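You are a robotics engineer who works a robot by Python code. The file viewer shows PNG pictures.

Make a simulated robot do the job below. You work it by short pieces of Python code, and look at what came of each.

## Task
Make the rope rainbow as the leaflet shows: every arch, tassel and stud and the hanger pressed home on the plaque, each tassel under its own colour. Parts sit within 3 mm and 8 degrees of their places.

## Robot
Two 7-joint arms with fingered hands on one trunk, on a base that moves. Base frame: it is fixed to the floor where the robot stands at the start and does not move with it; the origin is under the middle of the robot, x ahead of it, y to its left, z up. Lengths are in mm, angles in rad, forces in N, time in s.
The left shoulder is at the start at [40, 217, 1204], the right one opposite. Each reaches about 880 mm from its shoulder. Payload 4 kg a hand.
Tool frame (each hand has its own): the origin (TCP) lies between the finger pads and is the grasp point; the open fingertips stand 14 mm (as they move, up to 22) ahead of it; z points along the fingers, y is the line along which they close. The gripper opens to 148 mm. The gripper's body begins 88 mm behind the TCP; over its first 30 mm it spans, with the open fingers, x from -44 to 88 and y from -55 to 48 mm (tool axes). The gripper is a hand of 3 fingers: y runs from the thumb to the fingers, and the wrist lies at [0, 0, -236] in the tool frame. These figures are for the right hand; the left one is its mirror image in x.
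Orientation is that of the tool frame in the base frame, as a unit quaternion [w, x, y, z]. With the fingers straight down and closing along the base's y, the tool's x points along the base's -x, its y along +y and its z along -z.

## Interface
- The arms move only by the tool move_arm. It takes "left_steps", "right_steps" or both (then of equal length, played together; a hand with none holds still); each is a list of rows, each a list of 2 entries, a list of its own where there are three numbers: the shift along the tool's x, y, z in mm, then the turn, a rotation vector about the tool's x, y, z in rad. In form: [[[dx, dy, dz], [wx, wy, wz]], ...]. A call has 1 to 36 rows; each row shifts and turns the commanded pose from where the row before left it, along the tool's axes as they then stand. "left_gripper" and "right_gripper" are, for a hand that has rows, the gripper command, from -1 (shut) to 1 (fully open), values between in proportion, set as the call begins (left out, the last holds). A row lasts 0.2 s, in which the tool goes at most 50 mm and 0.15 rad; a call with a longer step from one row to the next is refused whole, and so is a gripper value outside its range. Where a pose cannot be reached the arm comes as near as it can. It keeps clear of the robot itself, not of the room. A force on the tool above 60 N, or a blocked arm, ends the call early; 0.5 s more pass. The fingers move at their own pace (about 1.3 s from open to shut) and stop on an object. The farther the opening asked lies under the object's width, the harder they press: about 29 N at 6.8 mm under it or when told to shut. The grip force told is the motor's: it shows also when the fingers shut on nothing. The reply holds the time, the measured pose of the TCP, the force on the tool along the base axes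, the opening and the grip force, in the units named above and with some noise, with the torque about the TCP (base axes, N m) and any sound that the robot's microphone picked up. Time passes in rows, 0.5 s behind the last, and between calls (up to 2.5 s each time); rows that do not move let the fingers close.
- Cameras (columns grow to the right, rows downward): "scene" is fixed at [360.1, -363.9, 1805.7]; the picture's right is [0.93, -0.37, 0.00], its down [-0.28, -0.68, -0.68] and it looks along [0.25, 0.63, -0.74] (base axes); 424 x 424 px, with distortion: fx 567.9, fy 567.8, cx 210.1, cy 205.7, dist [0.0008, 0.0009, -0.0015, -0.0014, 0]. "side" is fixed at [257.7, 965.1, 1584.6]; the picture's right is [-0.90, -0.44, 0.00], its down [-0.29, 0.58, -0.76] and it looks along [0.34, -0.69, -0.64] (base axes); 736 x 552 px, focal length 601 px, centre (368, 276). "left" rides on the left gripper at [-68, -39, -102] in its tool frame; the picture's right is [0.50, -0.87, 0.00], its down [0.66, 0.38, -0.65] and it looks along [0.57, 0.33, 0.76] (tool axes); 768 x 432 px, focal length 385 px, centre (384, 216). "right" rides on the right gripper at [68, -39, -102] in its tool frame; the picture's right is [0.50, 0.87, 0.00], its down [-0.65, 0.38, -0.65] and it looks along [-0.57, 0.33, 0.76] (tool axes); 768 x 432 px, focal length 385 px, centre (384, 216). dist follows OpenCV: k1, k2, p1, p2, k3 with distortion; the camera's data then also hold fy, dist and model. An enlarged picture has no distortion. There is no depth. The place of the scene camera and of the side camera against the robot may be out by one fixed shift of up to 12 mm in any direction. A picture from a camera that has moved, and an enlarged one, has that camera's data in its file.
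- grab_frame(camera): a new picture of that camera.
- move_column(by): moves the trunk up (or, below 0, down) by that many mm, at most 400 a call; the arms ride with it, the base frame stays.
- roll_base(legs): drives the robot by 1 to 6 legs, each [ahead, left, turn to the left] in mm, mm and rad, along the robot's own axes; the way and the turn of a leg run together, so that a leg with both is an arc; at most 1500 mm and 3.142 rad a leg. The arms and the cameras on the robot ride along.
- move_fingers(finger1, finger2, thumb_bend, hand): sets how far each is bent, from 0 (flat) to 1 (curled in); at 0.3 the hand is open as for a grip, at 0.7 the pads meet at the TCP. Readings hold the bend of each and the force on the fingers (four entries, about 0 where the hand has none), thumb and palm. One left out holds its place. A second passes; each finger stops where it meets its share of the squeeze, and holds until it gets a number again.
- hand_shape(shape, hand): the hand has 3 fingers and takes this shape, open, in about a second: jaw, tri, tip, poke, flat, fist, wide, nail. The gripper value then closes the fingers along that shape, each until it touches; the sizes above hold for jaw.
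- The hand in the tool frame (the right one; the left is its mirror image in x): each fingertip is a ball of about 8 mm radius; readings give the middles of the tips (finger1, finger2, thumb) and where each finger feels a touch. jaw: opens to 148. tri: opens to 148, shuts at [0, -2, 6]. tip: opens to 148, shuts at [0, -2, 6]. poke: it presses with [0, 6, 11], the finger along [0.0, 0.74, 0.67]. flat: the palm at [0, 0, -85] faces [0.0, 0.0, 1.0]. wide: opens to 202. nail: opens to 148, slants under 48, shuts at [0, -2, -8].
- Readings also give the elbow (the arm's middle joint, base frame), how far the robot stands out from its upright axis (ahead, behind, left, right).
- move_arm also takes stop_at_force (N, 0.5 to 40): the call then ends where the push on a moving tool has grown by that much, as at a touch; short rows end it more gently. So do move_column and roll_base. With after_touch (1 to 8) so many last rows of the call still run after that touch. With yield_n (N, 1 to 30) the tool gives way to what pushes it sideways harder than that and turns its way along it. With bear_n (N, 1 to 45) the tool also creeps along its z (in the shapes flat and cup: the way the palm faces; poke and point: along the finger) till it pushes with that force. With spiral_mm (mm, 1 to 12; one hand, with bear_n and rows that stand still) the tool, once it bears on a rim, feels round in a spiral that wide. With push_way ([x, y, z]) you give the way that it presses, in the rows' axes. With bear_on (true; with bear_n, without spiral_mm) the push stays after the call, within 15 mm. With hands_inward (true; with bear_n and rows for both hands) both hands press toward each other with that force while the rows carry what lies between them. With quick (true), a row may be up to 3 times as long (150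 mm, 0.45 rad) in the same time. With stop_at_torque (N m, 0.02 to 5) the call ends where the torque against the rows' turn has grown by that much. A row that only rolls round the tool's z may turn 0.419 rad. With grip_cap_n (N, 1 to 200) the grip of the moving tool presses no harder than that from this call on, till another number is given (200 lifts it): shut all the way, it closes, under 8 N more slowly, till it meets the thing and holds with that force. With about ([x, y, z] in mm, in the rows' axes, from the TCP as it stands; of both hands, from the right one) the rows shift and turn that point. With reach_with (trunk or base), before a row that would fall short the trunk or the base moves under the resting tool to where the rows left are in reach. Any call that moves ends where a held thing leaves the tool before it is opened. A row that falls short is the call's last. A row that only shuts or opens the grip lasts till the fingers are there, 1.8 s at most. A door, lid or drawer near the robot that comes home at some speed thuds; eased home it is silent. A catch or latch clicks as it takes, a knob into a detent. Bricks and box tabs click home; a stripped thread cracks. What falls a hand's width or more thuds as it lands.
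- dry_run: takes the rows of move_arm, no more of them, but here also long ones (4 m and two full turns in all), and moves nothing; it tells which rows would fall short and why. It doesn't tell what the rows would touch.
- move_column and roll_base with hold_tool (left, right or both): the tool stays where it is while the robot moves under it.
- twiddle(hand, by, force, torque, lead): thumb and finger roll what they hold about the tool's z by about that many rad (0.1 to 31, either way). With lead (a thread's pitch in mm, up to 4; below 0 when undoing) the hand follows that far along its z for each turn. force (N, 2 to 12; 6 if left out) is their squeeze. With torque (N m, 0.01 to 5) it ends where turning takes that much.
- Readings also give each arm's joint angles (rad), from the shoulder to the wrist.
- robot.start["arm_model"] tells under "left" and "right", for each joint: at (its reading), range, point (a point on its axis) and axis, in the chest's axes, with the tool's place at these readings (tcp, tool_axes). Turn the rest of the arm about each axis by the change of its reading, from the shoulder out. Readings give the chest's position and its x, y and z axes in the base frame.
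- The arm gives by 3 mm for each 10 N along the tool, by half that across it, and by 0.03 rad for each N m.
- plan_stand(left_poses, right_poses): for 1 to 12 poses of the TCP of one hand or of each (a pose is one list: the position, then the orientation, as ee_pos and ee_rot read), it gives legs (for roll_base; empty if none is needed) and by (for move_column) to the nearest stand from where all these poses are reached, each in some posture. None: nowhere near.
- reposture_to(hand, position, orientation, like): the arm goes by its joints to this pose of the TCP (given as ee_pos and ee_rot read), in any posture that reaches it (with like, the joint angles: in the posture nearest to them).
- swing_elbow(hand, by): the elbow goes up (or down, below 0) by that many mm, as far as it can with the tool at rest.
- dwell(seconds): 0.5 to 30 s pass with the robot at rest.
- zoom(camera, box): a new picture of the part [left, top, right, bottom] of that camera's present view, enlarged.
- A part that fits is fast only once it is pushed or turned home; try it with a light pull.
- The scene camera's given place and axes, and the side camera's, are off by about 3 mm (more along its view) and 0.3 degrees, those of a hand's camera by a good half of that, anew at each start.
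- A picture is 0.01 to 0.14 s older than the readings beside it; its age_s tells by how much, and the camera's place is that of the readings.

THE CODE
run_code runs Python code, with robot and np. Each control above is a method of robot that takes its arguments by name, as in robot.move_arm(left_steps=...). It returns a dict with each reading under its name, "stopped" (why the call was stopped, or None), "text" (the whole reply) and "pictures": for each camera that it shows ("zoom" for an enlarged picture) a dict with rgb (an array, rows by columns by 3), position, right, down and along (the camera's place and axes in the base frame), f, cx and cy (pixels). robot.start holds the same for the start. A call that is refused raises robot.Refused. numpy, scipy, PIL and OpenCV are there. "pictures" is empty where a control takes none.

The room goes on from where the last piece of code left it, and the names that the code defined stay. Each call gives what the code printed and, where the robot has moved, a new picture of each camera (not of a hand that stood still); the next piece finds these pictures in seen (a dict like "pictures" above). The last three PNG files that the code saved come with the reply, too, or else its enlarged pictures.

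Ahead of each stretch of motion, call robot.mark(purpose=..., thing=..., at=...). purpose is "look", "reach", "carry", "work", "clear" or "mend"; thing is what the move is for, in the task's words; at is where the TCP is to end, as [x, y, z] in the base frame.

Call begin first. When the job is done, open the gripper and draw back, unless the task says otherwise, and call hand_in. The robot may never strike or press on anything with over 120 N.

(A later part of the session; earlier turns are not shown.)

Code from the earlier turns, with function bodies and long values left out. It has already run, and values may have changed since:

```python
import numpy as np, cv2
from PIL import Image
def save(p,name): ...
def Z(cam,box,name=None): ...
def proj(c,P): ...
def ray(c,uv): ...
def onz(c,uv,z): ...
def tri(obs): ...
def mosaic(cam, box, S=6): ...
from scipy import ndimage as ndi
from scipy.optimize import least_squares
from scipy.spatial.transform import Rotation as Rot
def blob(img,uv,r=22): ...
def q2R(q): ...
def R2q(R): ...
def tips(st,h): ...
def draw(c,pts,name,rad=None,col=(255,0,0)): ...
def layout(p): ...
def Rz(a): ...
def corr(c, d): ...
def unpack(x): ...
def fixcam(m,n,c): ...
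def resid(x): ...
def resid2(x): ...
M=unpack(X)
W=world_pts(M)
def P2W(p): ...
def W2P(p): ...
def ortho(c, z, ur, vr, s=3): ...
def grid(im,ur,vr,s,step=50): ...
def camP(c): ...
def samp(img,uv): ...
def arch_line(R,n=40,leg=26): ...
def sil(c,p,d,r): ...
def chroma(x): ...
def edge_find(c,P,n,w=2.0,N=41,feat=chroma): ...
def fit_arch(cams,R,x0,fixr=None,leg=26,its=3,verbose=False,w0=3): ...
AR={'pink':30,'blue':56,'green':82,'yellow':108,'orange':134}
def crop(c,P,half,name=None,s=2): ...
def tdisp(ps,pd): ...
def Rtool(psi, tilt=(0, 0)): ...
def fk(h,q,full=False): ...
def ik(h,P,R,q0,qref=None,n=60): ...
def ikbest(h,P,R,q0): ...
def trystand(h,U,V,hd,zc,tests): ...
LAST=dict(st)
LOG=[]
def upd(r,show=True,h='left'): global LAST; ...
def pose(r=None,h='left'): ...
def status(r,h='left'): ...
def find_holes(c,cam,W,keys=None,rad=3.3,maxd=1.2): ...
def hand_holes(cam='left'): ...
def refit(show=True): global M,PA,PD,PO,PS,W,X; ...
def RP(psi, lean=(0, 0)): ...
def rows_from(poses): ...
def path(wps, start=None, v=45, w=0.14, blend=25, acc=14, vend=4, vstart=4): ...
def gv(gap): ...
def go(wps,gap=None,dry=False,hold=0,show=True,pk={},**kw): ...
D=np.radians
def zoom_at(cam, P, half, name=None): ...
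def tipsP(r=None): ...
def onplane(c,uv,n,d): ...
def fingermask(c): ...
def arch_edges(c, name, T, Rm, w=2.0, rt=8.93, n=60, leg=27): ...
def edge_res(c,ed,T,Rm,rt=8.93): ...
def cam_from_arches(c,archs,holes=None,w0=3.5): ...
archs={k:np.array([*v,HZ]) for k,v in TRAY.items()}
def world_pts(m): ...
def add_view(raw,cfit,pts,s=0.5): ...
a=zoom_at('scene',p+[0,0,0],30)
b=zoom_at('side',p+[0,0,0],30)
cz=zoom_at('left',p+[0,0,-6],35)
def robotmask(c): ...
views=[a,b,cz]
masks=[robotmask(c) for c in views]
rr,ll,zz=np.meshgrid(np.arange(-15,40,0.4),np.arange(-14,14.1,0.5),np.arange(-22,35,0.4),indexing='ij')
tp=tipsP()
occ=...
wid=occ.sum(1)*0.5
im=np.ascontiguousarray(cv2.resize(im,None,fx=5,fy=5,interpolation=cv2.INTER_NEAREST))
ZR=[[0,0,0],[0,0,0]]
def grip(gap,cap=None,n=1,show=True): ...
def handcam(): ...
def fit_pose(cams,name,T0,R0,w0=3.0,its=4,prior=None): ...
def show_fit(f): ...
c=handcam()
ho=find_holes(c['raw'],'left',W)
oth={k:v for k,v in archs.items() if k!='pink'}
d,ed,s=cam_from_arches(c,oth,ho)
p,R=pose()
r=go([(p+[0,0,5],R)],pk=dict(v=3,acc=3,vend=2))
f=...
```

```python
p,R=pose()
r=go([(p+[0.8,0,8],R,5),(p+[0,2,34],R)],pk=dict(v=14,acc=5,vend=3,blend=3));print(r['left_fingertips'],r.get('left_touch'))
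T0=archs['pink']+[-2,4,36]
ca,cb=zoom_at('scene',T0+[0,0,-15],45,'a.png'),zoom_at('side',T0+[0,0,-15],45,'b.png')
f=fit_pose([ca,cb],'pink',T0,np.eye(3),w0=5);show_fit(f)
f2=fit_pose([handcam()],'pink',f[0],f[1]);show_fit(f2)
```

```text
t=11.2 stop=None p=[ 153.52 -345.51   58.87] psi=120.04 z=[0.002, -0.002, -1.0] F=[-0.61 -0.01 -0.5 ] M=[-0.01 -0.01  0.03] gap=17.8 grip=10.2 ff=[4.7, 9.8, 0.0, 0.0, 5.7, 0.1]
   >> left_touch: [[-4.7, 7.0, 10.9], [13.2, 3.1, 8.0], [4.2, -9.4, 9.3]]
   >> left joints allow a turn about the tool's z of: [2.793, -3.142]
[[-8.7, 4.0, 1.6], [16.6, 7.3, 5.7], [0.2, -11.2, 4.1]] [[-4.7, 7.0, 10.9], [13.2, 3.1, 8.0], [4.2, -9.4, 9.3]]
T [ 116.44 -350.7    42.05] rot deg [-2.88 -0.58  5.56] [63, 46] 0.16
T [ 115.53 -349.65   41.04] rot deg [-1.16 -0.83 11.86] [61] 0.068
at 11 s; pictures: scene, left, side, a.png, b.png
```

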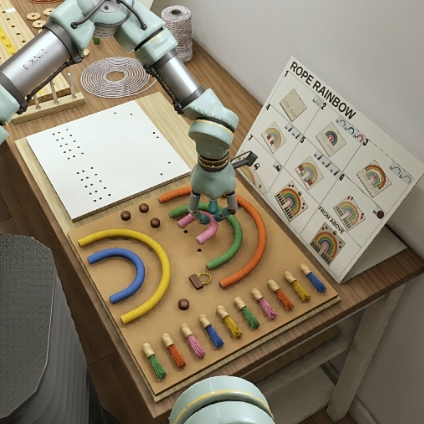

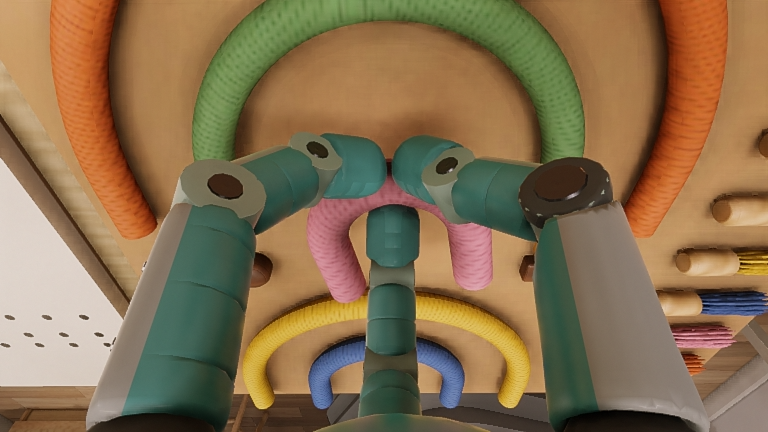

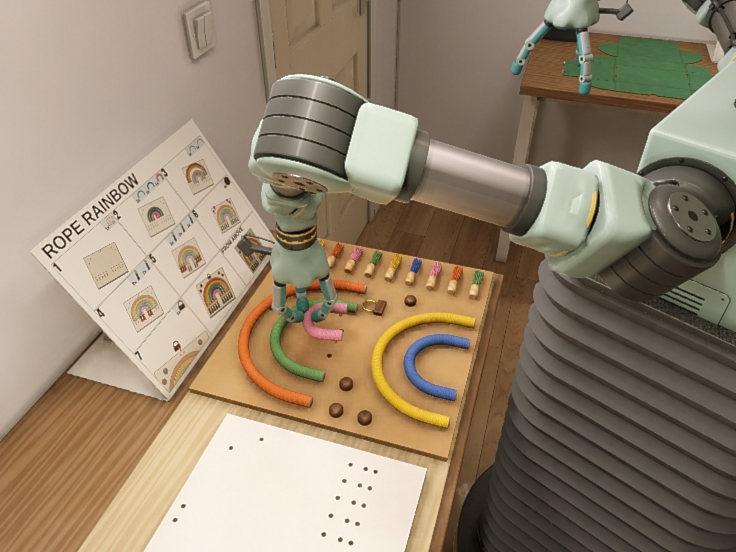

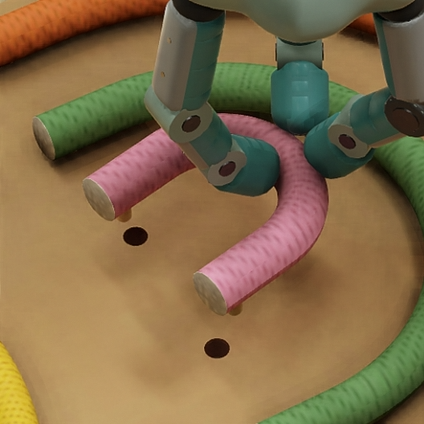

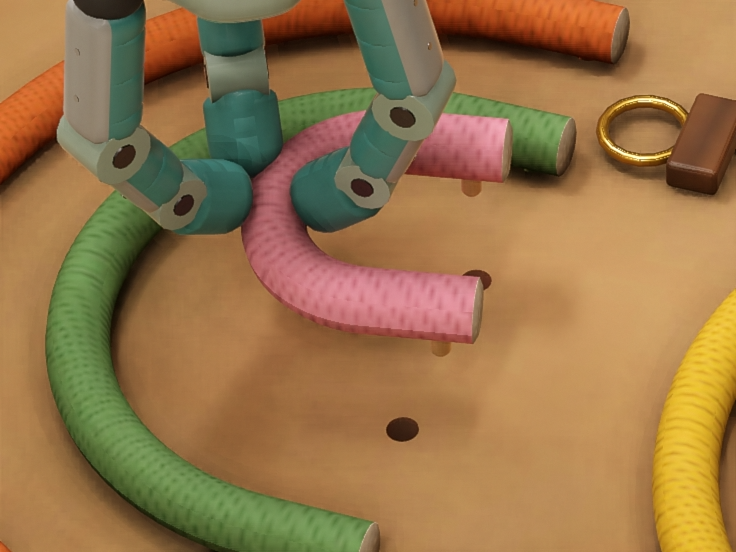

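```python
hc=handcam();d,ed,s=cam_from_arches(hc,oth,find_holes(hc['raw'],'left',W));print(d[:3],d[3:]*1000);hcc=corr(hc,d)
for cams in ([ca,cb],[hcc],[ca,cb,hcc]):
    f=fit_pose(cams,'pink',f2[0],f2[1],w0=2);show_fit(f)
T,Rm=f[0],f[1]
for c_,uvs in((ca,[(135,236),(217,348)]),(cb,[(402,429)])):
    for uv in uvs:
        u,A=blob(c_['rgb'],uv,22 if c_ is cb else 17);print('tray hole',onz(c_,u,-3.8),A)
def arch_dist(name,T,Rm,P):
    q=(np.atleast_2d(P)-T)@Rm;R_=AR[name];out=[]
    for x,y,z in q:
        rad=np.hypot(x,y)-R_ if x>0 else abs(y)-R_
        out.append((rad,z,np.hypot(rad,z),np.degrees(np.arctan2(z,abs(rad)))))
    return np.array(out)
print(arch_dist('pink',T,Rm,tipsP()));p,R=pose();print(arch_dist('pink',T,Rm,p+np.array(LAST['left_touch'])@R.T))
for (ua,ub) in [((124,218),(441,351)),((235,311),(472,191))]:
    P,e=tri([(ca,ua),(cb,ub)]);print('peg',(P-T)@Rm,e)
def up(c,box,s=4): return cv2.resize(c['rgb'][box[1]:box[3],box[0]:box[2]],None,fx=s,fy=s,interpolation=cv2.INTER_CUBIC)
Image.fromarray(np.hstack([up(ca,(70,160,270,370)),up(cb,(380,160,530,370))])).save('a.png')
```

```text
[ 1.28 -0.74 -0.46] [-1.54 -0.53  0.82]
T [ 116.46 -350.63   41.49] rot deg [-2.25 -1.47 11.19] [73, 48] 0.083
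T [ 116.17 -350.82   41.24] rot deg [-1.57 -0.62 11.79] [61] 0.068
T [ 116.43 -350.73   41.54] rot deg [-2.45 -1.44 11.34] [74, 47, 63] 0.092
tray hole [ 100.39 -316.61   -3.8 ] 376
tray hole [ 100.36 -376.72   -3.8 ] 409
tray hole [ 100.33 -317.58   -3.8 ] 644
[[ 14.82  14.99  21.08  45.32]
 [-10.4   11.15  15.25  46.99]
 [ 13.19  11.82  17.71  41.85]]
[[10.15  5.85 11.71 29.99]
 [-5.6   8.64 10.29 57.07]
 [ 8.76  6.72 11.04 37.51]]
peg [-20.25  29.96 -18.17] [np.float64(0.186664450484982), np.float64(0.18666445048498012)]
peg [-20.02 -30.16 -18.16] [np.float64(0.2109944693885653), np.float64(0.21099446938867208)]
at 11 s; pictures: a.png
```

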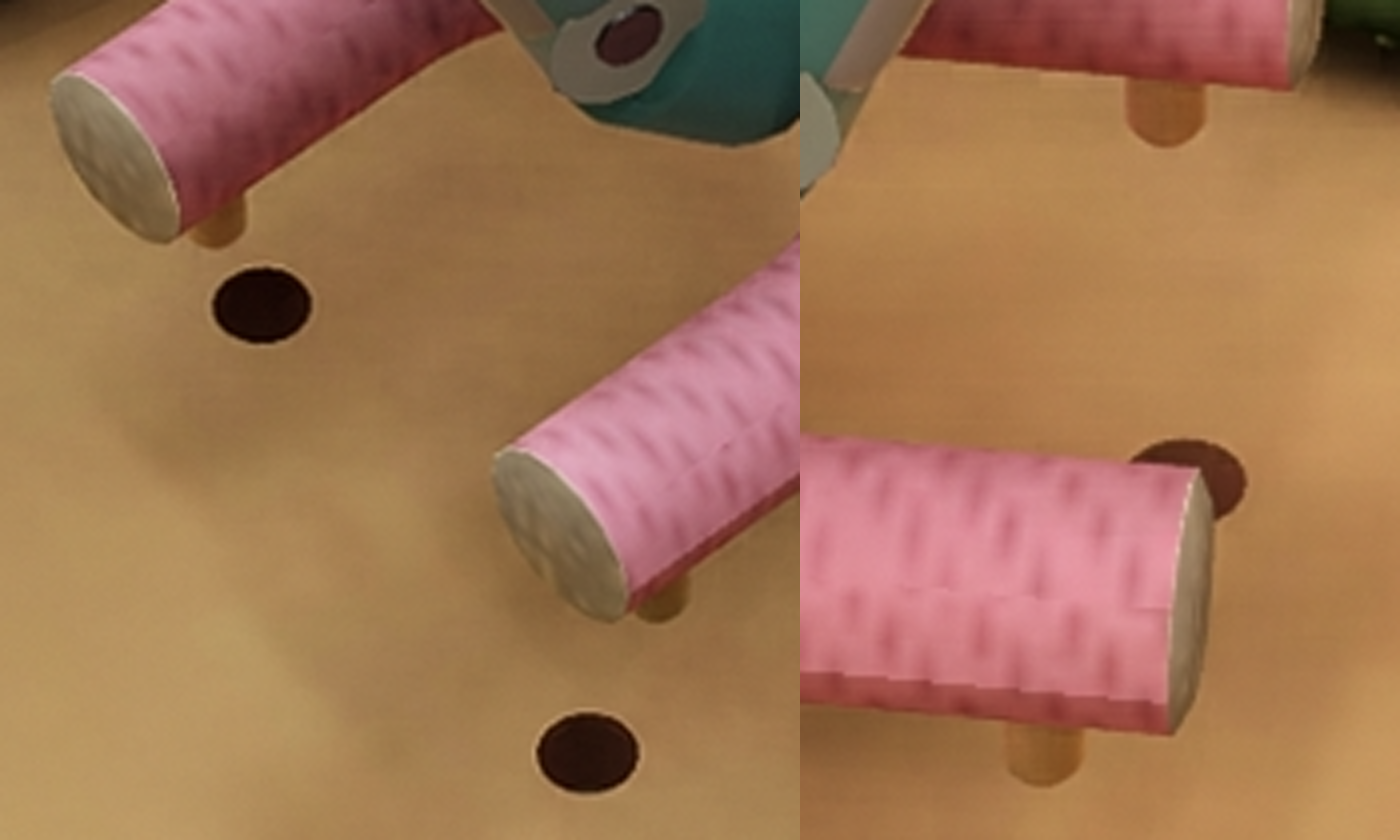

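```python
def tcp_for(T,Rm,Tt,Rt=np.eye(3),cur=None):
    p,R=pose() if cur is None else cur
    dR=Rt@Rm.T
    return np.asarray(Tt,float)+dR@(p-T),dR@R
pt,Rt=tcp_for(T,Rm,[20,0,9.7+14])
p,R=pose();print(pt)
go([(p+[-10,30,10],R),(pt+[0,0,22],Rt),(pt,Rt)],dry=True,pk=dict(v=38,acc=9,vend=3))
r=go([(p+[-10,30,10],R),(pt+[5,-15,24],Rt),(pt,Rt)],pk=dict(v=38,acc=9,vend=3));print(r['left_fingertips'],r.get('left_touch'),r['left_joint angles'])
def carried(T,Rm,old,new=None):
    new=pose() if new is None else new
    dR=new[1]@old[1].T
    return new[0]+dR@(T-old[0]),dR@Rm
T1,R1=carried(T,Rm,(p,R))
ca,cb=zoom_at('scene',T1+[0,0,-10],50,'a.png'),zoom_at('side',T1+[0,-20,-10],50,'b.png')
print(T1)
```

```text
[57.74 -2.93 40.13]
14 every row is in reach
left fingertips at the last pose, as now bent (base frame): [[531.0, 701.0, 881.0], [508.0, 692.0, 877.0], [531.0, 685.0, 878.0]]
t=12.4 stop=stopped in row 4 (left hand): the held thing left the tool; the commanded pose is now the measured one p=[ 142.22 -316.22   67.17] psi=119.79 z=[0.0, -0.002, -1.0] F=[-0.09  0.72 -0.1 ] M=[ 0.    0.01 -0.01] gap=2.8 grip=0.0 ff=[0.1, 0.1, 0.1, 0.0, 0.0, 0.0]
   >> left joints allow a turn about the tool's z of: [2.793, -3.142]
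   >> stopped in row 4 (left hand): the held thing left the tool; the commanded pose is now the measured one
[[-8.8, 5.4, 6.0], [8.0, 4.7, 6.4], [1.0, -9.2, 5.9]] None [-0.99, 2.374, 0.428, 1.838, -1.515, 0.944, -0.169]
[ 105.08 -321.28   49.91]
at 12 s; pictures: scene, left, side, a.png, b.png
```

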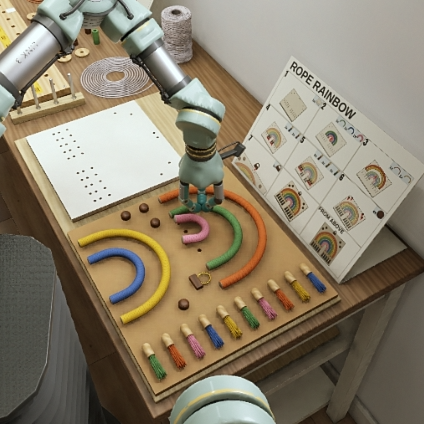

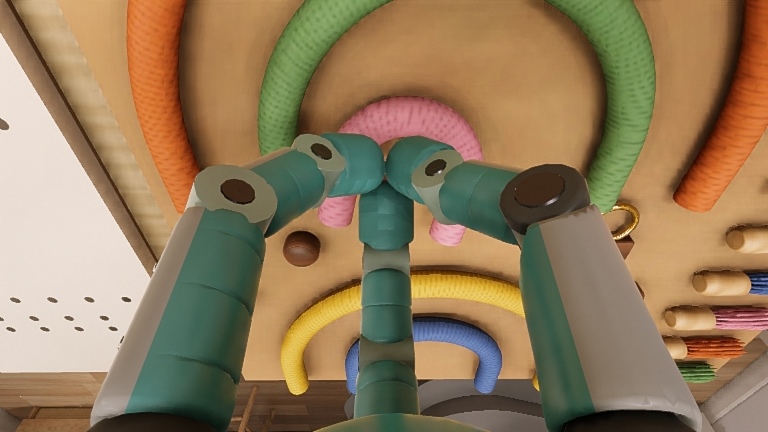

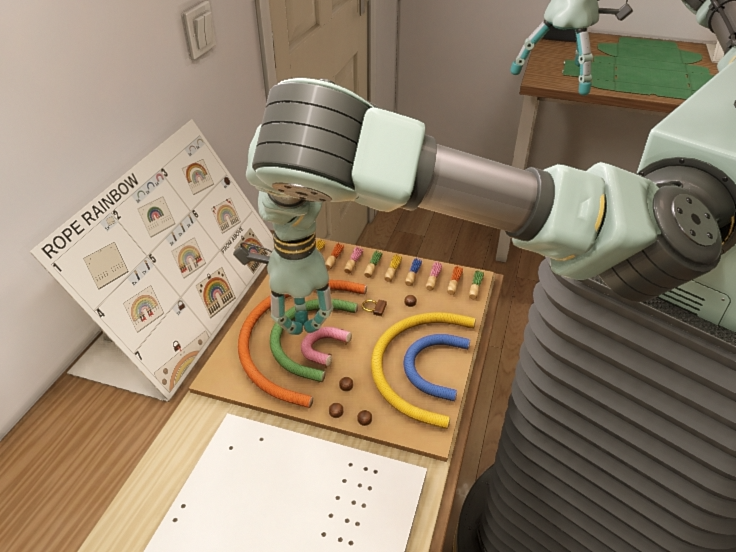

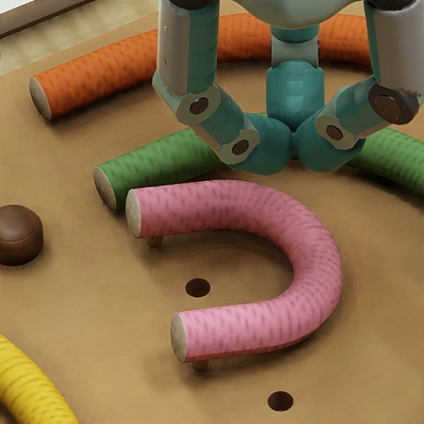

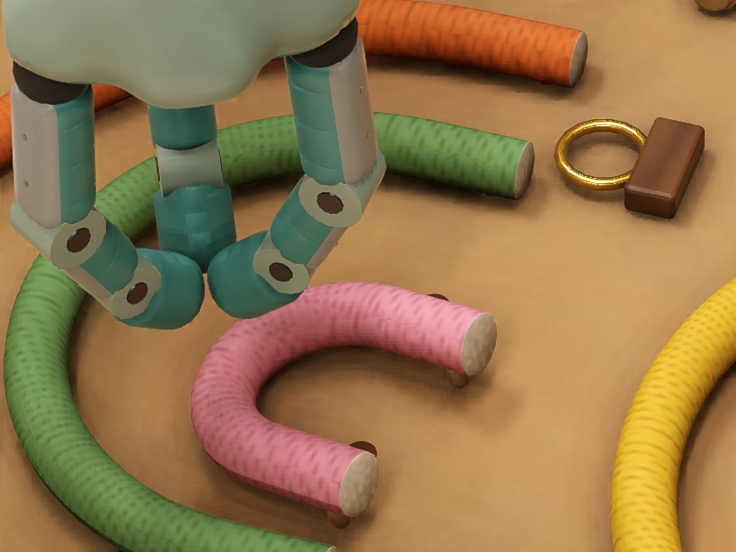

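```python
def tri2(u1,u2): return tri([(ca,u1),(cb,u2)])[0]
eL,eR=tri2((134,214),(359,483)),tri2((179,337),(479,344));print(eL,eR)
yv=(eL-eR)/np.linalg.norm(eL-eR);yaw=np.arctan2(-yv[0],yv[1])
R0=Rz(yaw)@Rot.from_rotvec([0,D(10),0]).as_matrix();T0=(eL+eR)/2+R0@[30,0,0]
f=fit_pose([ca,cb],'pink',T0,R0,w0=3);show_fit(f);Tp,Rp=f[:2]
for k in ['green','orange']: show_fit(fit_pose([zoom_at('scene',archs[k]+[40,0,0],150),zoom_at('side',archs[k]+[40,0,0],150)],k,archs[k],np.eye(3),w0=2))
# fingertip ball fit from the earlier open views
rec=[r_ for r_ in LOG if abs(r_['clock']-5.8)<0.05][0];p_,R_=pose(rec)
def tealfeat(x): return np.stack([(x[...,2]-x[...,0])/(x.sum(-1)+20)],-1)
def ballfit(views,p_,R_,r0,z0):
    az=D(np.array([150,30,270.]));x=np.array([3.5,3,10.,0,0,0,0,0,0])
    def cen(x): return [p_+R_@np.array([(r0+x[0])*np.cos(a_),(r0+x[0])*np.sin(a_),z0+x[1]]) for a_ in az]
    for it in range(4):
        data=[]
        for iv,c in enumerate(views):
            for j,C in enumerate(cen(x)):
                v=C-c['position'];v/=np.linalg.norm(v);e1=np.cross(v,[0,0,1.]);e1/=np.linalg.norm(e1);e2=np.cross(v,e1)
                ax=R_@np.array([np.cos(az[j])*.7,np.sin(az[j])*.7,-.7])
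                t=np.linspace(0,2*np.pi,48,endpoint=False);n=np.outer(np.cos(t),e1)+np.outer(np.sin(t),e2);n=n[n@ax<0.05]
                E,g=edge_find(c,C+n*x[2],n,3 if it==0 else 2,feat=tealfeat)
                ci=samp(c['rgb'],proj(c,E-n));co=samp(c['rgb'],proj(c,E+n));ok=(ci[:,2]>ci[:,0]*1.1)&(co[:,0]>co[:,2]*1.05)
                data+=[(iv,j,ray(c,proj(c,e))) for e in E[ok]]
        def rs(x):
            C=cen(x);off=[x[3:6],x[3:6],x[6:9]]
            return np.r_[[np.linalg.norm(np.cross(C[j]+off[iv]-views[iv]['position'],d))-x[2] for iv,j,d in data],x[3:]*0.4]
        s=least_squares(rs,x,loss='soft_l1',f_scale=0.4);x=s.x
    return x,len(data),np.std(s.fun)
vs=[camP(fixcam(M,n,v['raw'])) for n,v in (('scene',a),('side',b),('left',cz))]
print(ballfit(vs,p_,R_,24.9,6.3))
p_,R_=pose();vs=[ca,cb,zoom_at('left',p_+[0,0,-6],30,'c.png')]
print(ballfit(vs,p_,R_,9.4,6.1))
```

```text
[  89.46 -290.12   16.8 ] [  76.01 -348.16   16.67]
T [ 111.39 -325.52   11.68] rot deg [  1.27  10.21 -12.99] [96, 81] 0.075
T [ 119.78 -347.02    5.98] rot deg [ 0.11 -0.1   0.29] [107, 107] 0.223
T [ 119.94 -346.93    6.05] rot deg [ 0.02 -0.04  0.19] [97, 108] 0.087
(array([ 3.36,  4.28, 10.49, -1.04, -0.49,  0.61, -1.64, -0.62, -0.61]), 146, np.float64(0.28781919120034766))
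(array([ 2.89,  3.84, 10.22, -0.41,  0.33, -0.31, -0.95, -0.68,  0.31]), 77, np.float64(0.43373202229163277))
at 12 s; pictures: c.png
```

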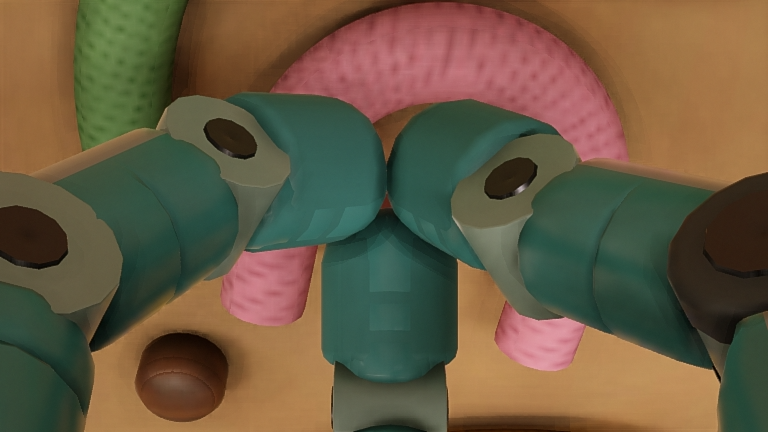

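```python
RB=10.4;DR=3.1;DZ=4.0
AZ=D(np.array([150,30,270.]))
def balls(r=None):
    r=LAST if r is None else r
    p,R=pose(r);t=np.array(r['left_fingertips'])+np.stack([DR*np.cos(AZ),DR*np.sin(AZ),DZ+0*AZ],1)
    return p+t@R.T
def ball_tool(rb): 
    rb=np.ones(3)*rb
    return np.stack([rb*np.cos(AZ),rb*np.sin(AZ),10.3+0*AZ],1)
def gap_of(rb): return 2*rb-22.2
for psi in (0,120,180,240):
    print('psi',psi)
    cur=pose();w=[]
    for ps in np.linspace(120,psi,3)[1:]: w.append(((145,-333,60),RP(D(ps))))
    w+=[((145,-333,17),RP(D(psi))),((145,-333,60),RP(D(psi))),((53,0,60),RP(D(psi))),((53,0,22),RP(D(psi)))]
    ps_=[cur]+[(np.array(a_,float),b_) for a_,b_ in w]
    print(robot.dry_run(left_steps=rows_from(ps_))['text'])
```

```text
psi 0
every row is in reach
left fingertips at the last pose, as now bent (base frame): [[528.0, 688.0, 857.0], [525.0, 704.0, 857.0], [513.0, 693.0, 857.0]]
psi 120
every row is in reach
left fingertips at the last pose, as now bent (base frame): [[525.0, 704.0, 857.0], [512.0, 694.0, 857.0], [527.0, 688.0, 857.0]]
psi 180
every row is in reach
left fingertips at the last pose, as now bent (base frame): [[515.0, 702.0, 857.0], [518.0, 686.0, 857.0], [530.0, 696.0, 857.0]]
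psi 240
every row is in reach
left fingertips at the last pose, as now bent (base frame): [[512.0, 693.0, 857.0], [527.0, 687.0, 857.0], [525.0, 703.0, 857.0]]
at 12 s; pictures: scene, side
```

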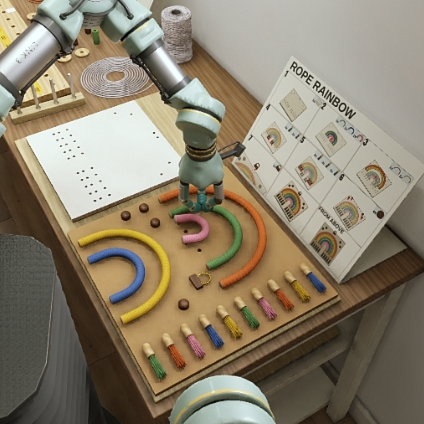

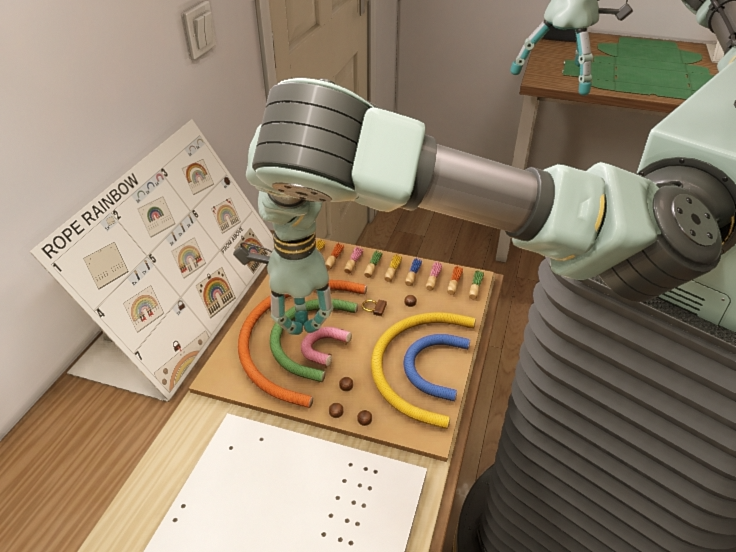

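```python
def solve_arch_grip(name,T,Rm,Rh,zpair,dist=19.3):
    def rs(x):
        B=x[:3]+ball_tool(x[3])@Rh.T;a=arch_dist(name,T,Rm,B);q=(B-T)@Rm
        return np.r_[a[:,2]-dist,(B[0,2]+B[2,2])/2-zpair]
    x0=np.r_[T+Rm@[AR[name]+4,0,0]+[0,0,12],24]
    s=least_squares(rs,x0);B=s.x[:3]+ball_tool(s.x[3])@Rh.T
    return s.x[:3],s.x[3],B
yawp=Rot.from_matrix(Rp).as_euler('ZYX')[0]
Rh=Rz(yawp)@RP(D(120),(0,D(6)))
pg,rb,B=solve_arch_grip('pink',Tp,Rp,Rh,7.4);print(pg,rb,gap_of(rb),B,arch_dist('pink',Tp,Rp,B))
robot.mark(purpose='mend',thing='pink arch',at=P2W(pg).tolist())
r=go([(pg+[0,0,25],Rh),(pg+[0,0,5],Rh)],gap=gap_of(rb+4),pk=dict(v=12,acc=5,vend=3,blend=8))
p,R=pose();print(pg+[0,0,5]-p)
def touch_down(target,Rh,F=2,back=1.0,step=1.2,show=True,**kw):
    p,R=pose();n=max(2,int(np.ceil(np.linalg.norm(target-p)/step)))
    rv=Rot.from_matrix(Rh@R.T).as_rotvec()
    ps=[(p+(target-p)*i/n,Rot.from_rotvec(rv*min(1,i/2)).as_matrix()@R) for i in range(n+1)]
    if back: ps.append((ps[-1][0]+[0,0,back],Rh));kw['after_touch']=1
    return upd(robot.move_arm(left_steps=rows_from(ps),stop_at_force=F,**kw),show)
ca,cb=zoom_at('scene',Tp+[20,0,0],45,'a.png'),zoom_at('side',Tp+[20,0,0],45,'b.png');draw(ca,balls(),'a.png',RB);draw(cb,balls(),'b.png',RB)
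print(arch_dist('pink',Tp,Rp,balls()))
```

```text
[ 145.   -333.27   18.83] 22.75962862248174 23.319257244963477 [[ 159.42 -316.38    7.4 ]
 [ 121.9  -327.93   10.97]
 [ 150.54 -354.78    7.4 ]] [[ 18.94   3.73  19.3   11.14]
 [-19.26   1.22  19.3    3.63]
 [ 18.92   3.8   19.3   11.36]]
t=14.2 stop=None p=[ 145.79 -334.95   24.77] psi=106.95 z=[-0.1, 0.019, -0.995] F=[ 0.7  -0.71  0.6 ] M=[-0.    0.06  0.02] gap=31.6 grip=0.1 ff=[0.0, 0.1, 0.0, 0.0, 0.1, 0.0]
   >> left joints allow a turn about the tool's z of: [2.443, -3.491]
[-0.79  1.68 -0.93]
[[ 21.32   9.82  23.48  24.73]
 [-22.02   7.06  23.12  17.78]
 [ 23.74  10.39  25.91  23.63]]
at 14 s; pictures: scene, left, side, a.png, b.png
```

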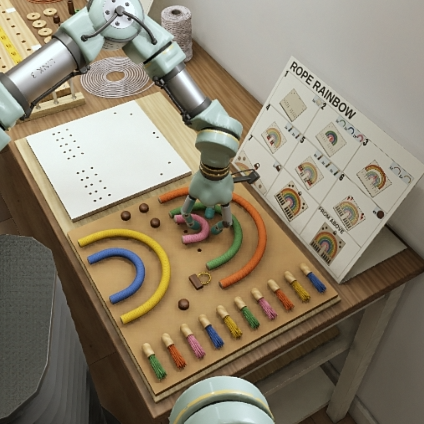

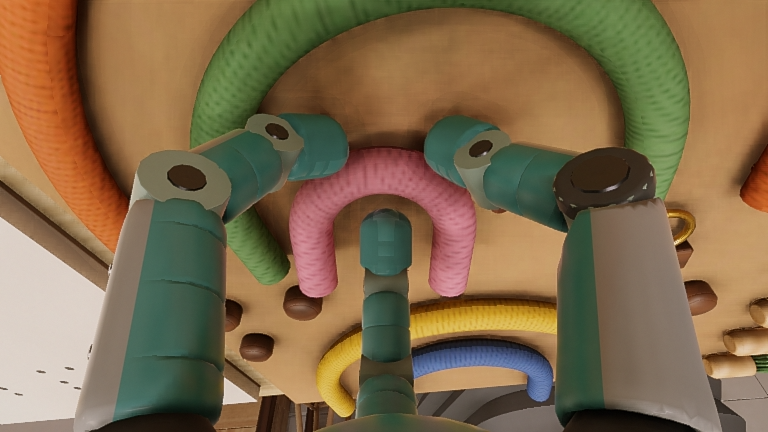

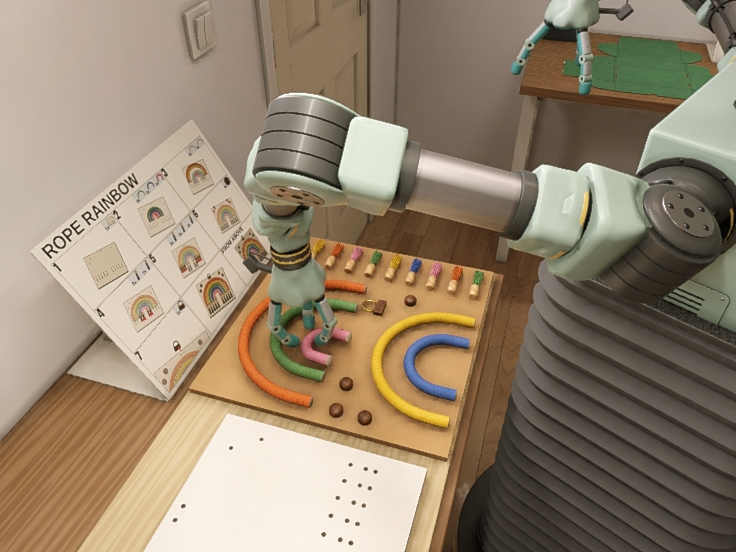

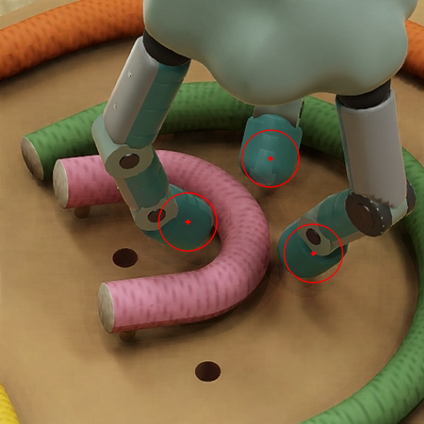

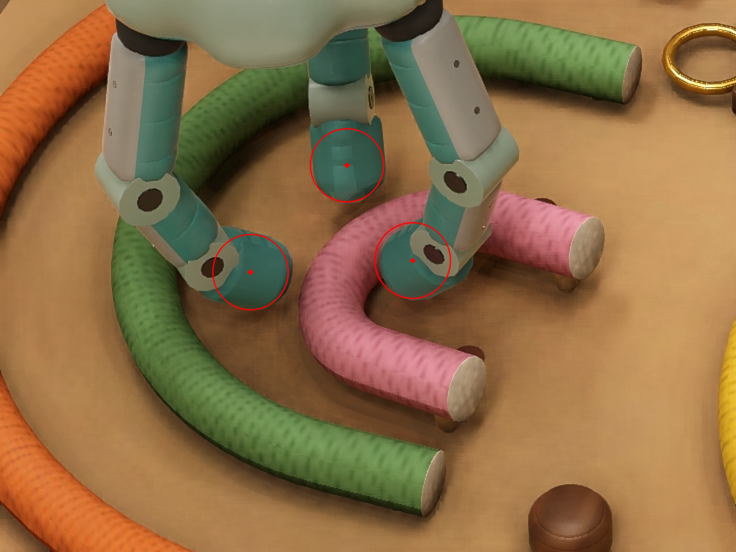

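```python
r=touch_down(pg+[0,0,-3.5],Rh,F=2,back=0.8);print(balls(),r.get('left_touch'))
```

```text
t=17.4 stop=None p=[ 145.01 -334.12   19.57] psi=106.84 z=[-0.094, 0.025, -0.995] F=[-0.71 -0.7  -0.7 ] M=[-0.01  0.01 -0.01] gap=31.7 grip=0.0 ff=[0.0, 0.0, 0.0, 0.0, 0.0, 0.0]
   >> left joints allow a turn about the tool's z of: [2.443, -3.491]
   >> a touch in row 9; it went on from row 10
[[ 161.83 -313.93    8.14]
 [ 119.14 -327.89   11.92]
 [ 152.13 -358.31    7.53]] None
at 17 s; pictures: scene, left, side
```

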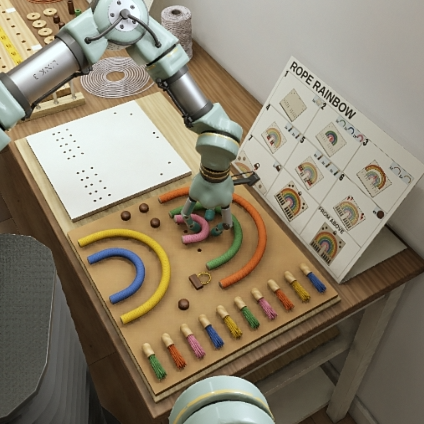

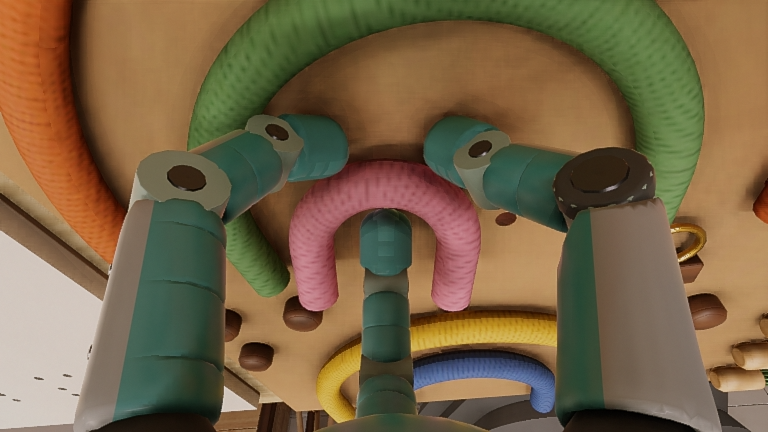

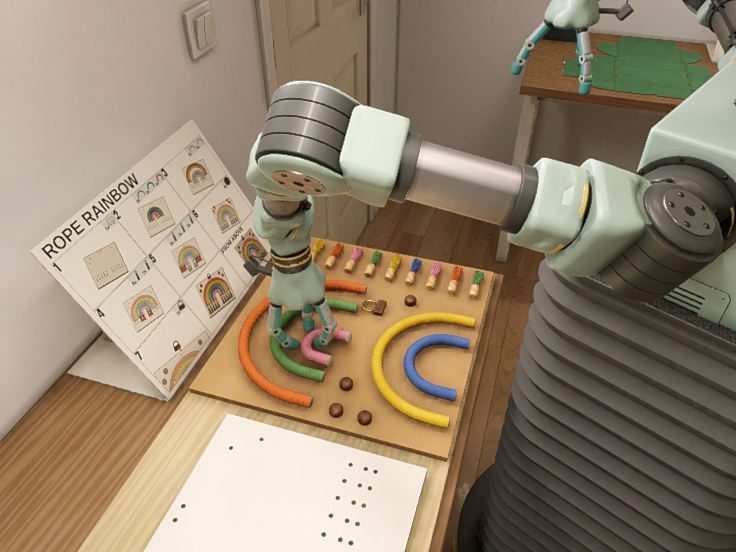

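```python
r=grip(19.0,14);print(r['left_fingertips'],r['left_bend'])
ca,cb=zoom_at('scene',Tp+[10,0,0],45,'a.png'),zoom_at('side',Tp+[10,0,0],45,'b.png')
f=fit_pose([ca,cb],'pink',Tp,Rp,w0=3);show_fit(f);T,Rm=f[:2];print(arch_dist('pink',T,Rm,balls()))
```

```text
t=18.8 stop=None p=[ 145.11 -334.14   19.67] psi=106.84 z=[-0.094, 0.025, -0.995] F=[ 0.55 -0.39  0.6 ] M=[ 0.01 -0.01  0.  ] gap=21.7 grip=9.2 ff=[4.9, 9.8, 0.0, 0.0, 4.8, 0.0]
   >> left_mean force: [0.05, -0.2, -0.03]
   >> left_touch: [[-7.8, 6.9, 6.8], [10.1, 6.4, 6.2], [3.5, -11.0, 7.1]]
   >> right_mean force: [-0.21, 0.13, 0.08]
   >> left joints allow a turn about the tool's z of: [2.443, -3.491]
[[-12.2, 3.8, 3.2], [14.6, 8.7, 4.5], [0.0, -14.7, 4.8]] [0.69, 0.65, 0.64]
T [ 112.   -324.98   13.67] rot deg [ -0.6   13.94 -12.54] [45, 59] 0.07
[[ 14.26   8.75  16.73  31.54]
 [-16.71   2.66  16.92   9.06]
 [ 15.32   5.84  16.39  20.85]]
at 19 s; pictures: scene, left, side, a.png, b.png
```

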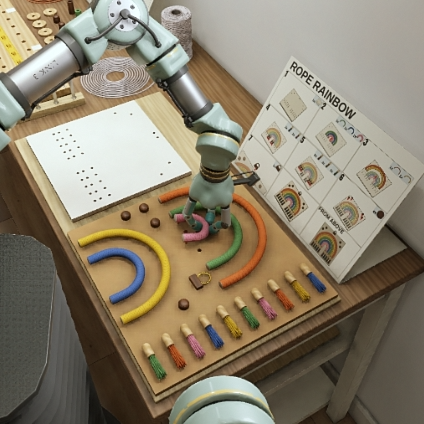

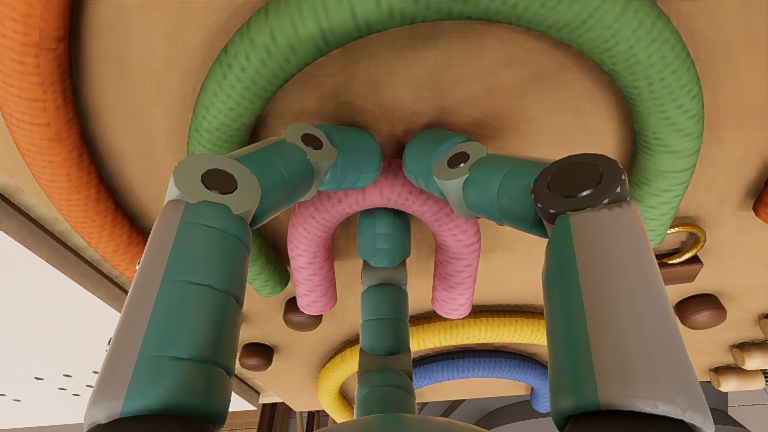

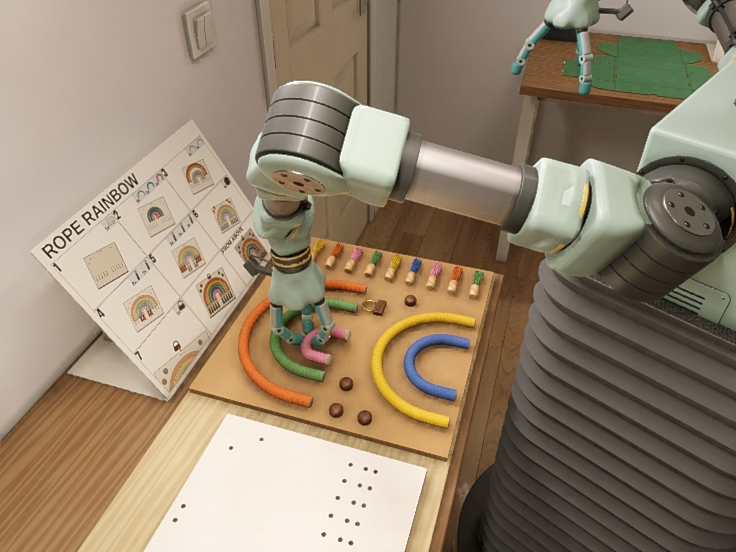

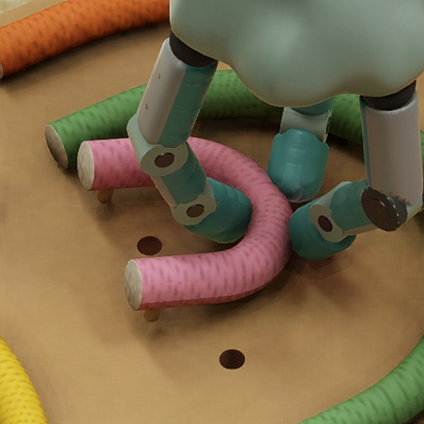

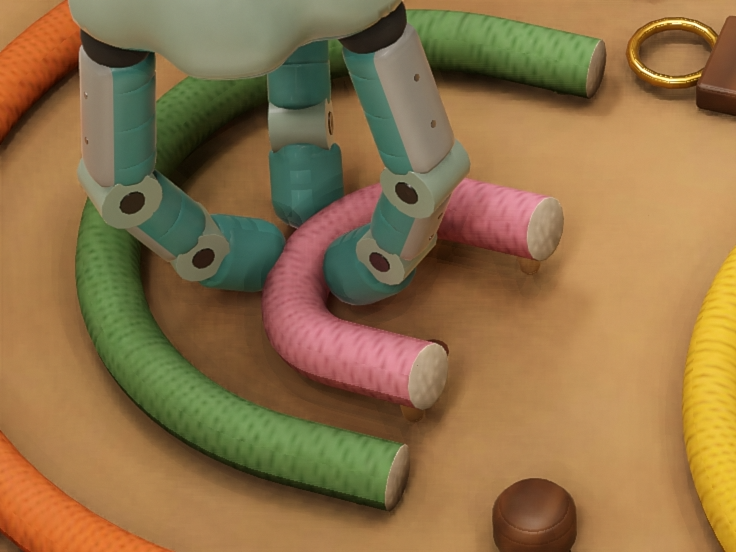

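```python
def fit_balls(views,B0,R_,rb=10.35):
    out=[]
    for j in range(3):
        C=B0[j].copy()
        for it in range(4):
            data=[]
            for c in views:
                v=C-c['position'];v/=np.linalg.norm(v);e1=np.cross(v,[0,0,1.]);e1/=np.linalg.norm(e1);e2=np.cross(v,e1)
                ax=R_@np.array([np.cos(AZ[j])*.85,np.sin(AZ[j])*.85,-.5])
                t=np.linspace(0,2*np.pi,60,endpoint=False);n=np.outer(np.cos(t),e1)+np.outer(np.sin(t),e2);n=n[n@ax<0.05]
                E,g=edge_find(c,C+n*rb,n,4 if it==0 else 2,feat=tealfeat)
                ci=samp(c['rgb'],proj(c,E-n));co=samp(c['rgb'],proj(c,E+n));ok=(ci[:,2]>ci[:,0]*1.1)&(co[:,0]>co[:,2]*1.05)
                data+=[(c,ray(c,proj(c,e))) for e in E[ok]]
            s=least_squares(lambda C:np.r_[[np.linalg.norm(np.cross(C-c['position'],d))-rb for c,d in data],(C-B0[j])*0.05],C,loss='cauchy',f_scale=0.4);C=s.x
        out.append(C)
    return np.array(out)
p,R=pose();hz=zoom_at('left',p+[0,0,-6],35)
Bf=fit_balls([ca,cb,hz],balls(),R);print(Bf-balls());print(arch_dist('pink',T,Rm,Bf))
draw(ca,Bf,'a.png',RB);draw(cb,Bf,'b.png',RB);draw(hz,Bf,'c.png',RB)
```

```text
[[ 1.15 -0.14  0.7 ]
 [-0.4   1.37 -1.48]
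 [ 0.93  0.    0.84]]
[[ 15.2    9.71  18.04  32.58]
 [-17.1    1.11  17.14   3.71]
 [ 15.88   6.87  17.31  23.4 ]]
at 19 s; pictures: a.png, b.png, c.png
```

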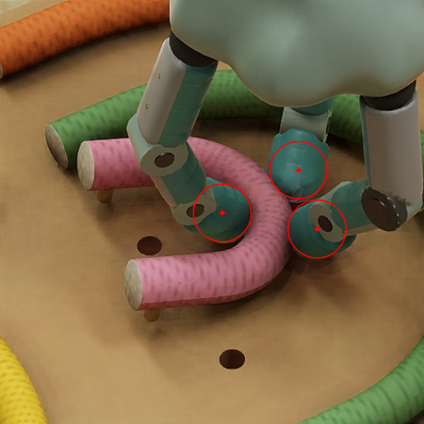

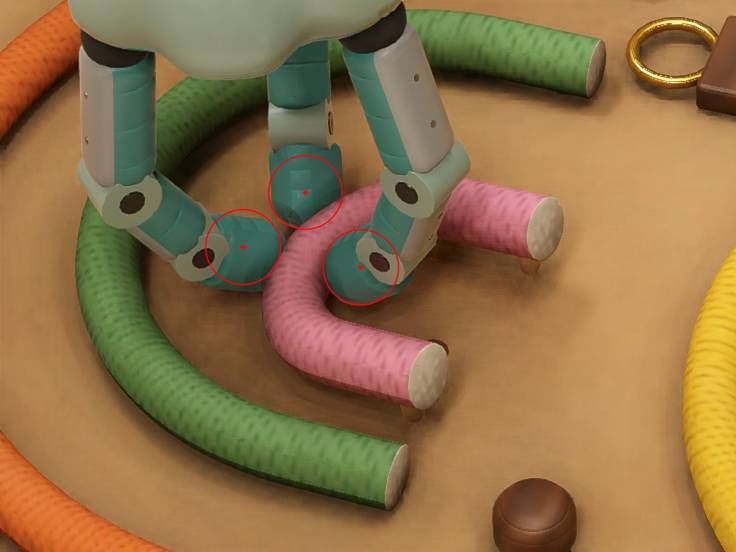

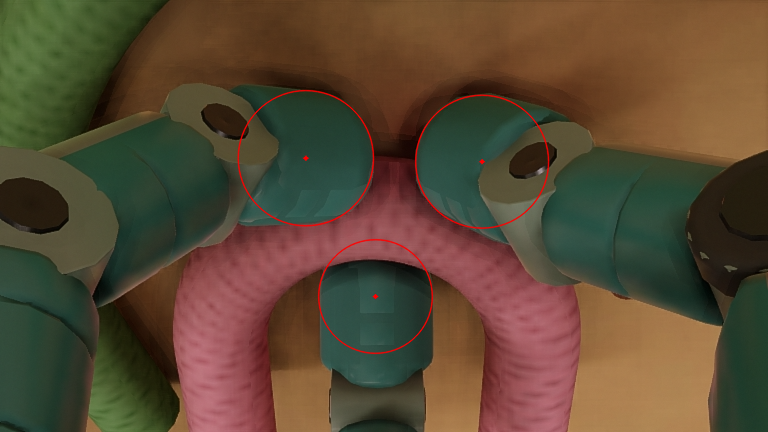

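```python
robot.mark(purpose='carry',thing='pink arch',at=P2W([53,0,24]).tolist())
old=pose()
pt,Rt=tcp_for(T,Rm,T+[0,3,30])
r=go([(old[0]+[0,0,14],old[1]),(pt,Rt)],pk=dict(v=20,acc=6,vend=3,blend=6));print(r['left_fingertips'],r['left_bend'])
T1,R1=carried(T,Rm,old)
def measure_arch(name,T1,R1,half=None,w0=3,sv=True,cams=('scene','side','left')):
    half=half or AR[name]+22
    cs_=[]
    for n,fn in(('scene','a.png'),('side','b.png')):
        if n in cams: cs_.append(zoom_at(n,T1+R1@[AR[name]/2-15,0,-5],half,fn if sv else None))
    if 'left' in cams: cs_.append(handcam())
    f=fit_pose(cs_,name,T1,R1,w0=w0);show_fit(f);print('  vs expected',f[0]-T1,np.degrees(Rot.from_matrix(f[1]@R1.T).as_rotvec()))
    return f[0],f[1]
T,Rm=measure_arch('pink',T1,R1);print(arch_dist('pink',T,Rm,balls()))
```

```text
t=21.4 stop=None p=[ 143.32 -323.76   57.37] psi=119.77 z=[0.138, 0.042, -0.99] F=[-0.57 -0.42  0.6 ] M=[0.   0.03 0.02] gap=22.8 grip=10.0 ff=[4.4, 10.4, 0.0, 0.0, 5.6, 0.0]
   >> left_touch: [[-6.4, 7.7, 6.7], [11.2, 6.0, 6.2], [4.2, -12.4, 6.1]]
   >> left joints allow a turn about the tool's z of: [3.142, -2.967]
[[-12.1, 7.0, 3.5], [15.5, 8.2, 5.2], [0.0, -16.4, 3.9]] [0.68, 0.65, 0.64]
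T [ 110.49 -323.69   44.04] rot deg [-3.29  2.42  3.68] [50, 64, 84] 0.163
  vs expected [-0.86 -1.9   0.46] [-3.33  2.18  3.47]
[[ 14.35  10.28  17.65  35.62]
 [-16.39   1.88  16.5    6.56]
 [ 16.56   6.91  17.94  22.64]]
at 21 s; pictures: scene, left, side, a.png, b.png
```

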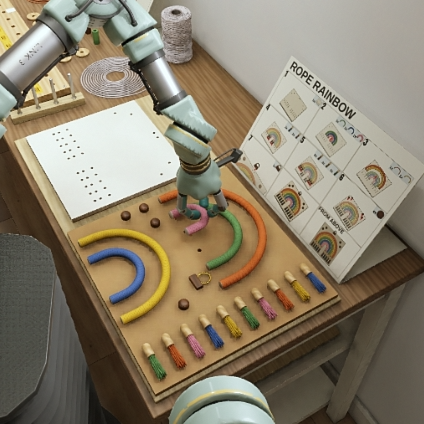

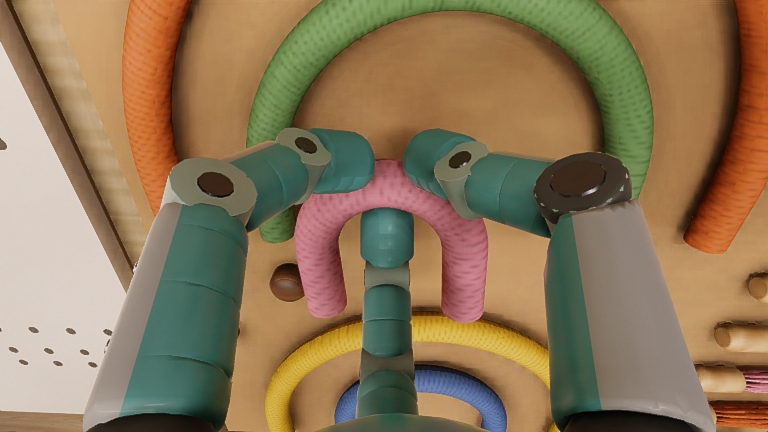

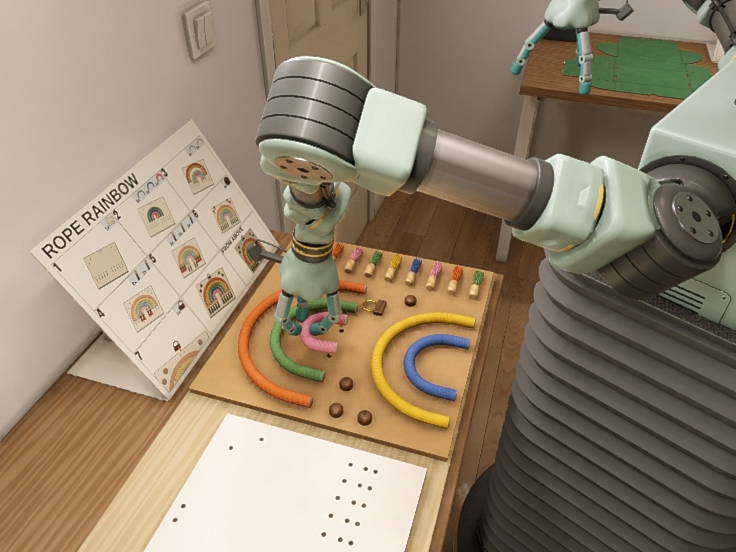

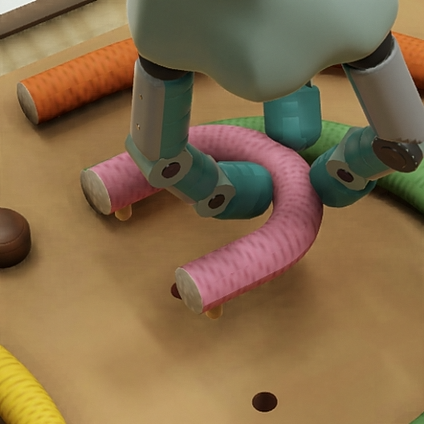

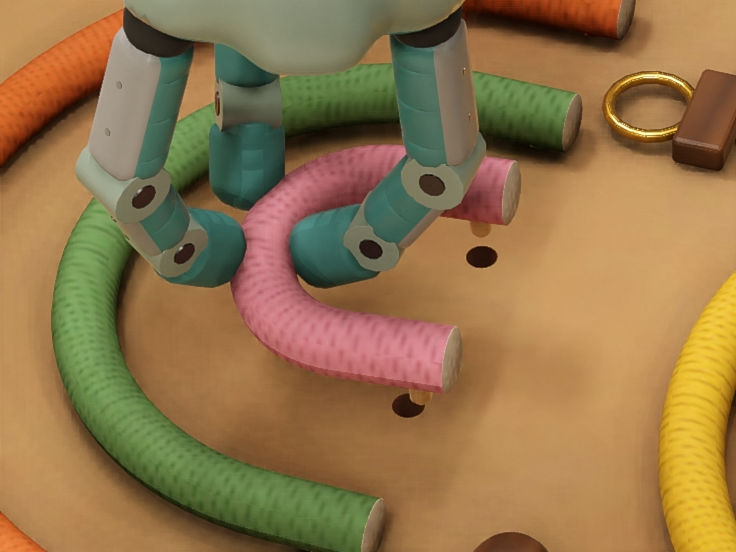

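```python
old=pose()
pt,Rt=tcp_for(T,Rm,[20,0,9.7+13])
r=go([(old[0]+[-12,40,6],old[1]),(pt+[5,-15,22],Rt),(pt,Rt)],pk=dict(v=38,acc=9,vend=3));print(r['left_fingertips'],r['left_bend'],r['left_joint angles'])
T1,R1=carried(T,Rm,old)
T,Rm=measure_arch('pink',T1,R1,w0=4);print(arch_dist('pink',T,Rm,balls()))
```

```text
t=25.4 stop=None p=[55.13 -3.11 35.07] psi=115.99 z=[0.186, 0.087, -0.979] F=[0.07 0.49 0.1 ] M=[ 0.01 -0.02 -0.03] gap=23.2 grip=10.0 ff=[4.5, 11.3, 0.0, 0.0, 6.5, 0.1]
   >> left_touch: [[-7.3, 8.8, 7.4], [11.1, 5.2, 4.5], [2.9, -12.1, 5.8]]
   >> left joints allow a turn about the tool's z of: [4.014, -3.665]
[[-12.1, 7.0, 3.5], [14.8, 7.6, 4.9], [0.0, -16.4, 3.9]] [0.68, 0.66, 0.64] [-0.103, 2.037, -0.866, 2.023, -1.962, 0.522, -0.295]
T [20.9  -1.77 23.12] rot deg [0.07 2.25 0.44] [60, 22, 88] 0.075
  vs expected [-2.12 -1.62  2.74] [0.15 2.36 0.48]
[[ 16.5    9.35  18.97  29.53]
 [-13.5    0.26  13.5    1.11]
 [ 17.64   6.03  18.64  18.87]]
at 25 s; pictures: scene, left, side, a.png, b.png
```

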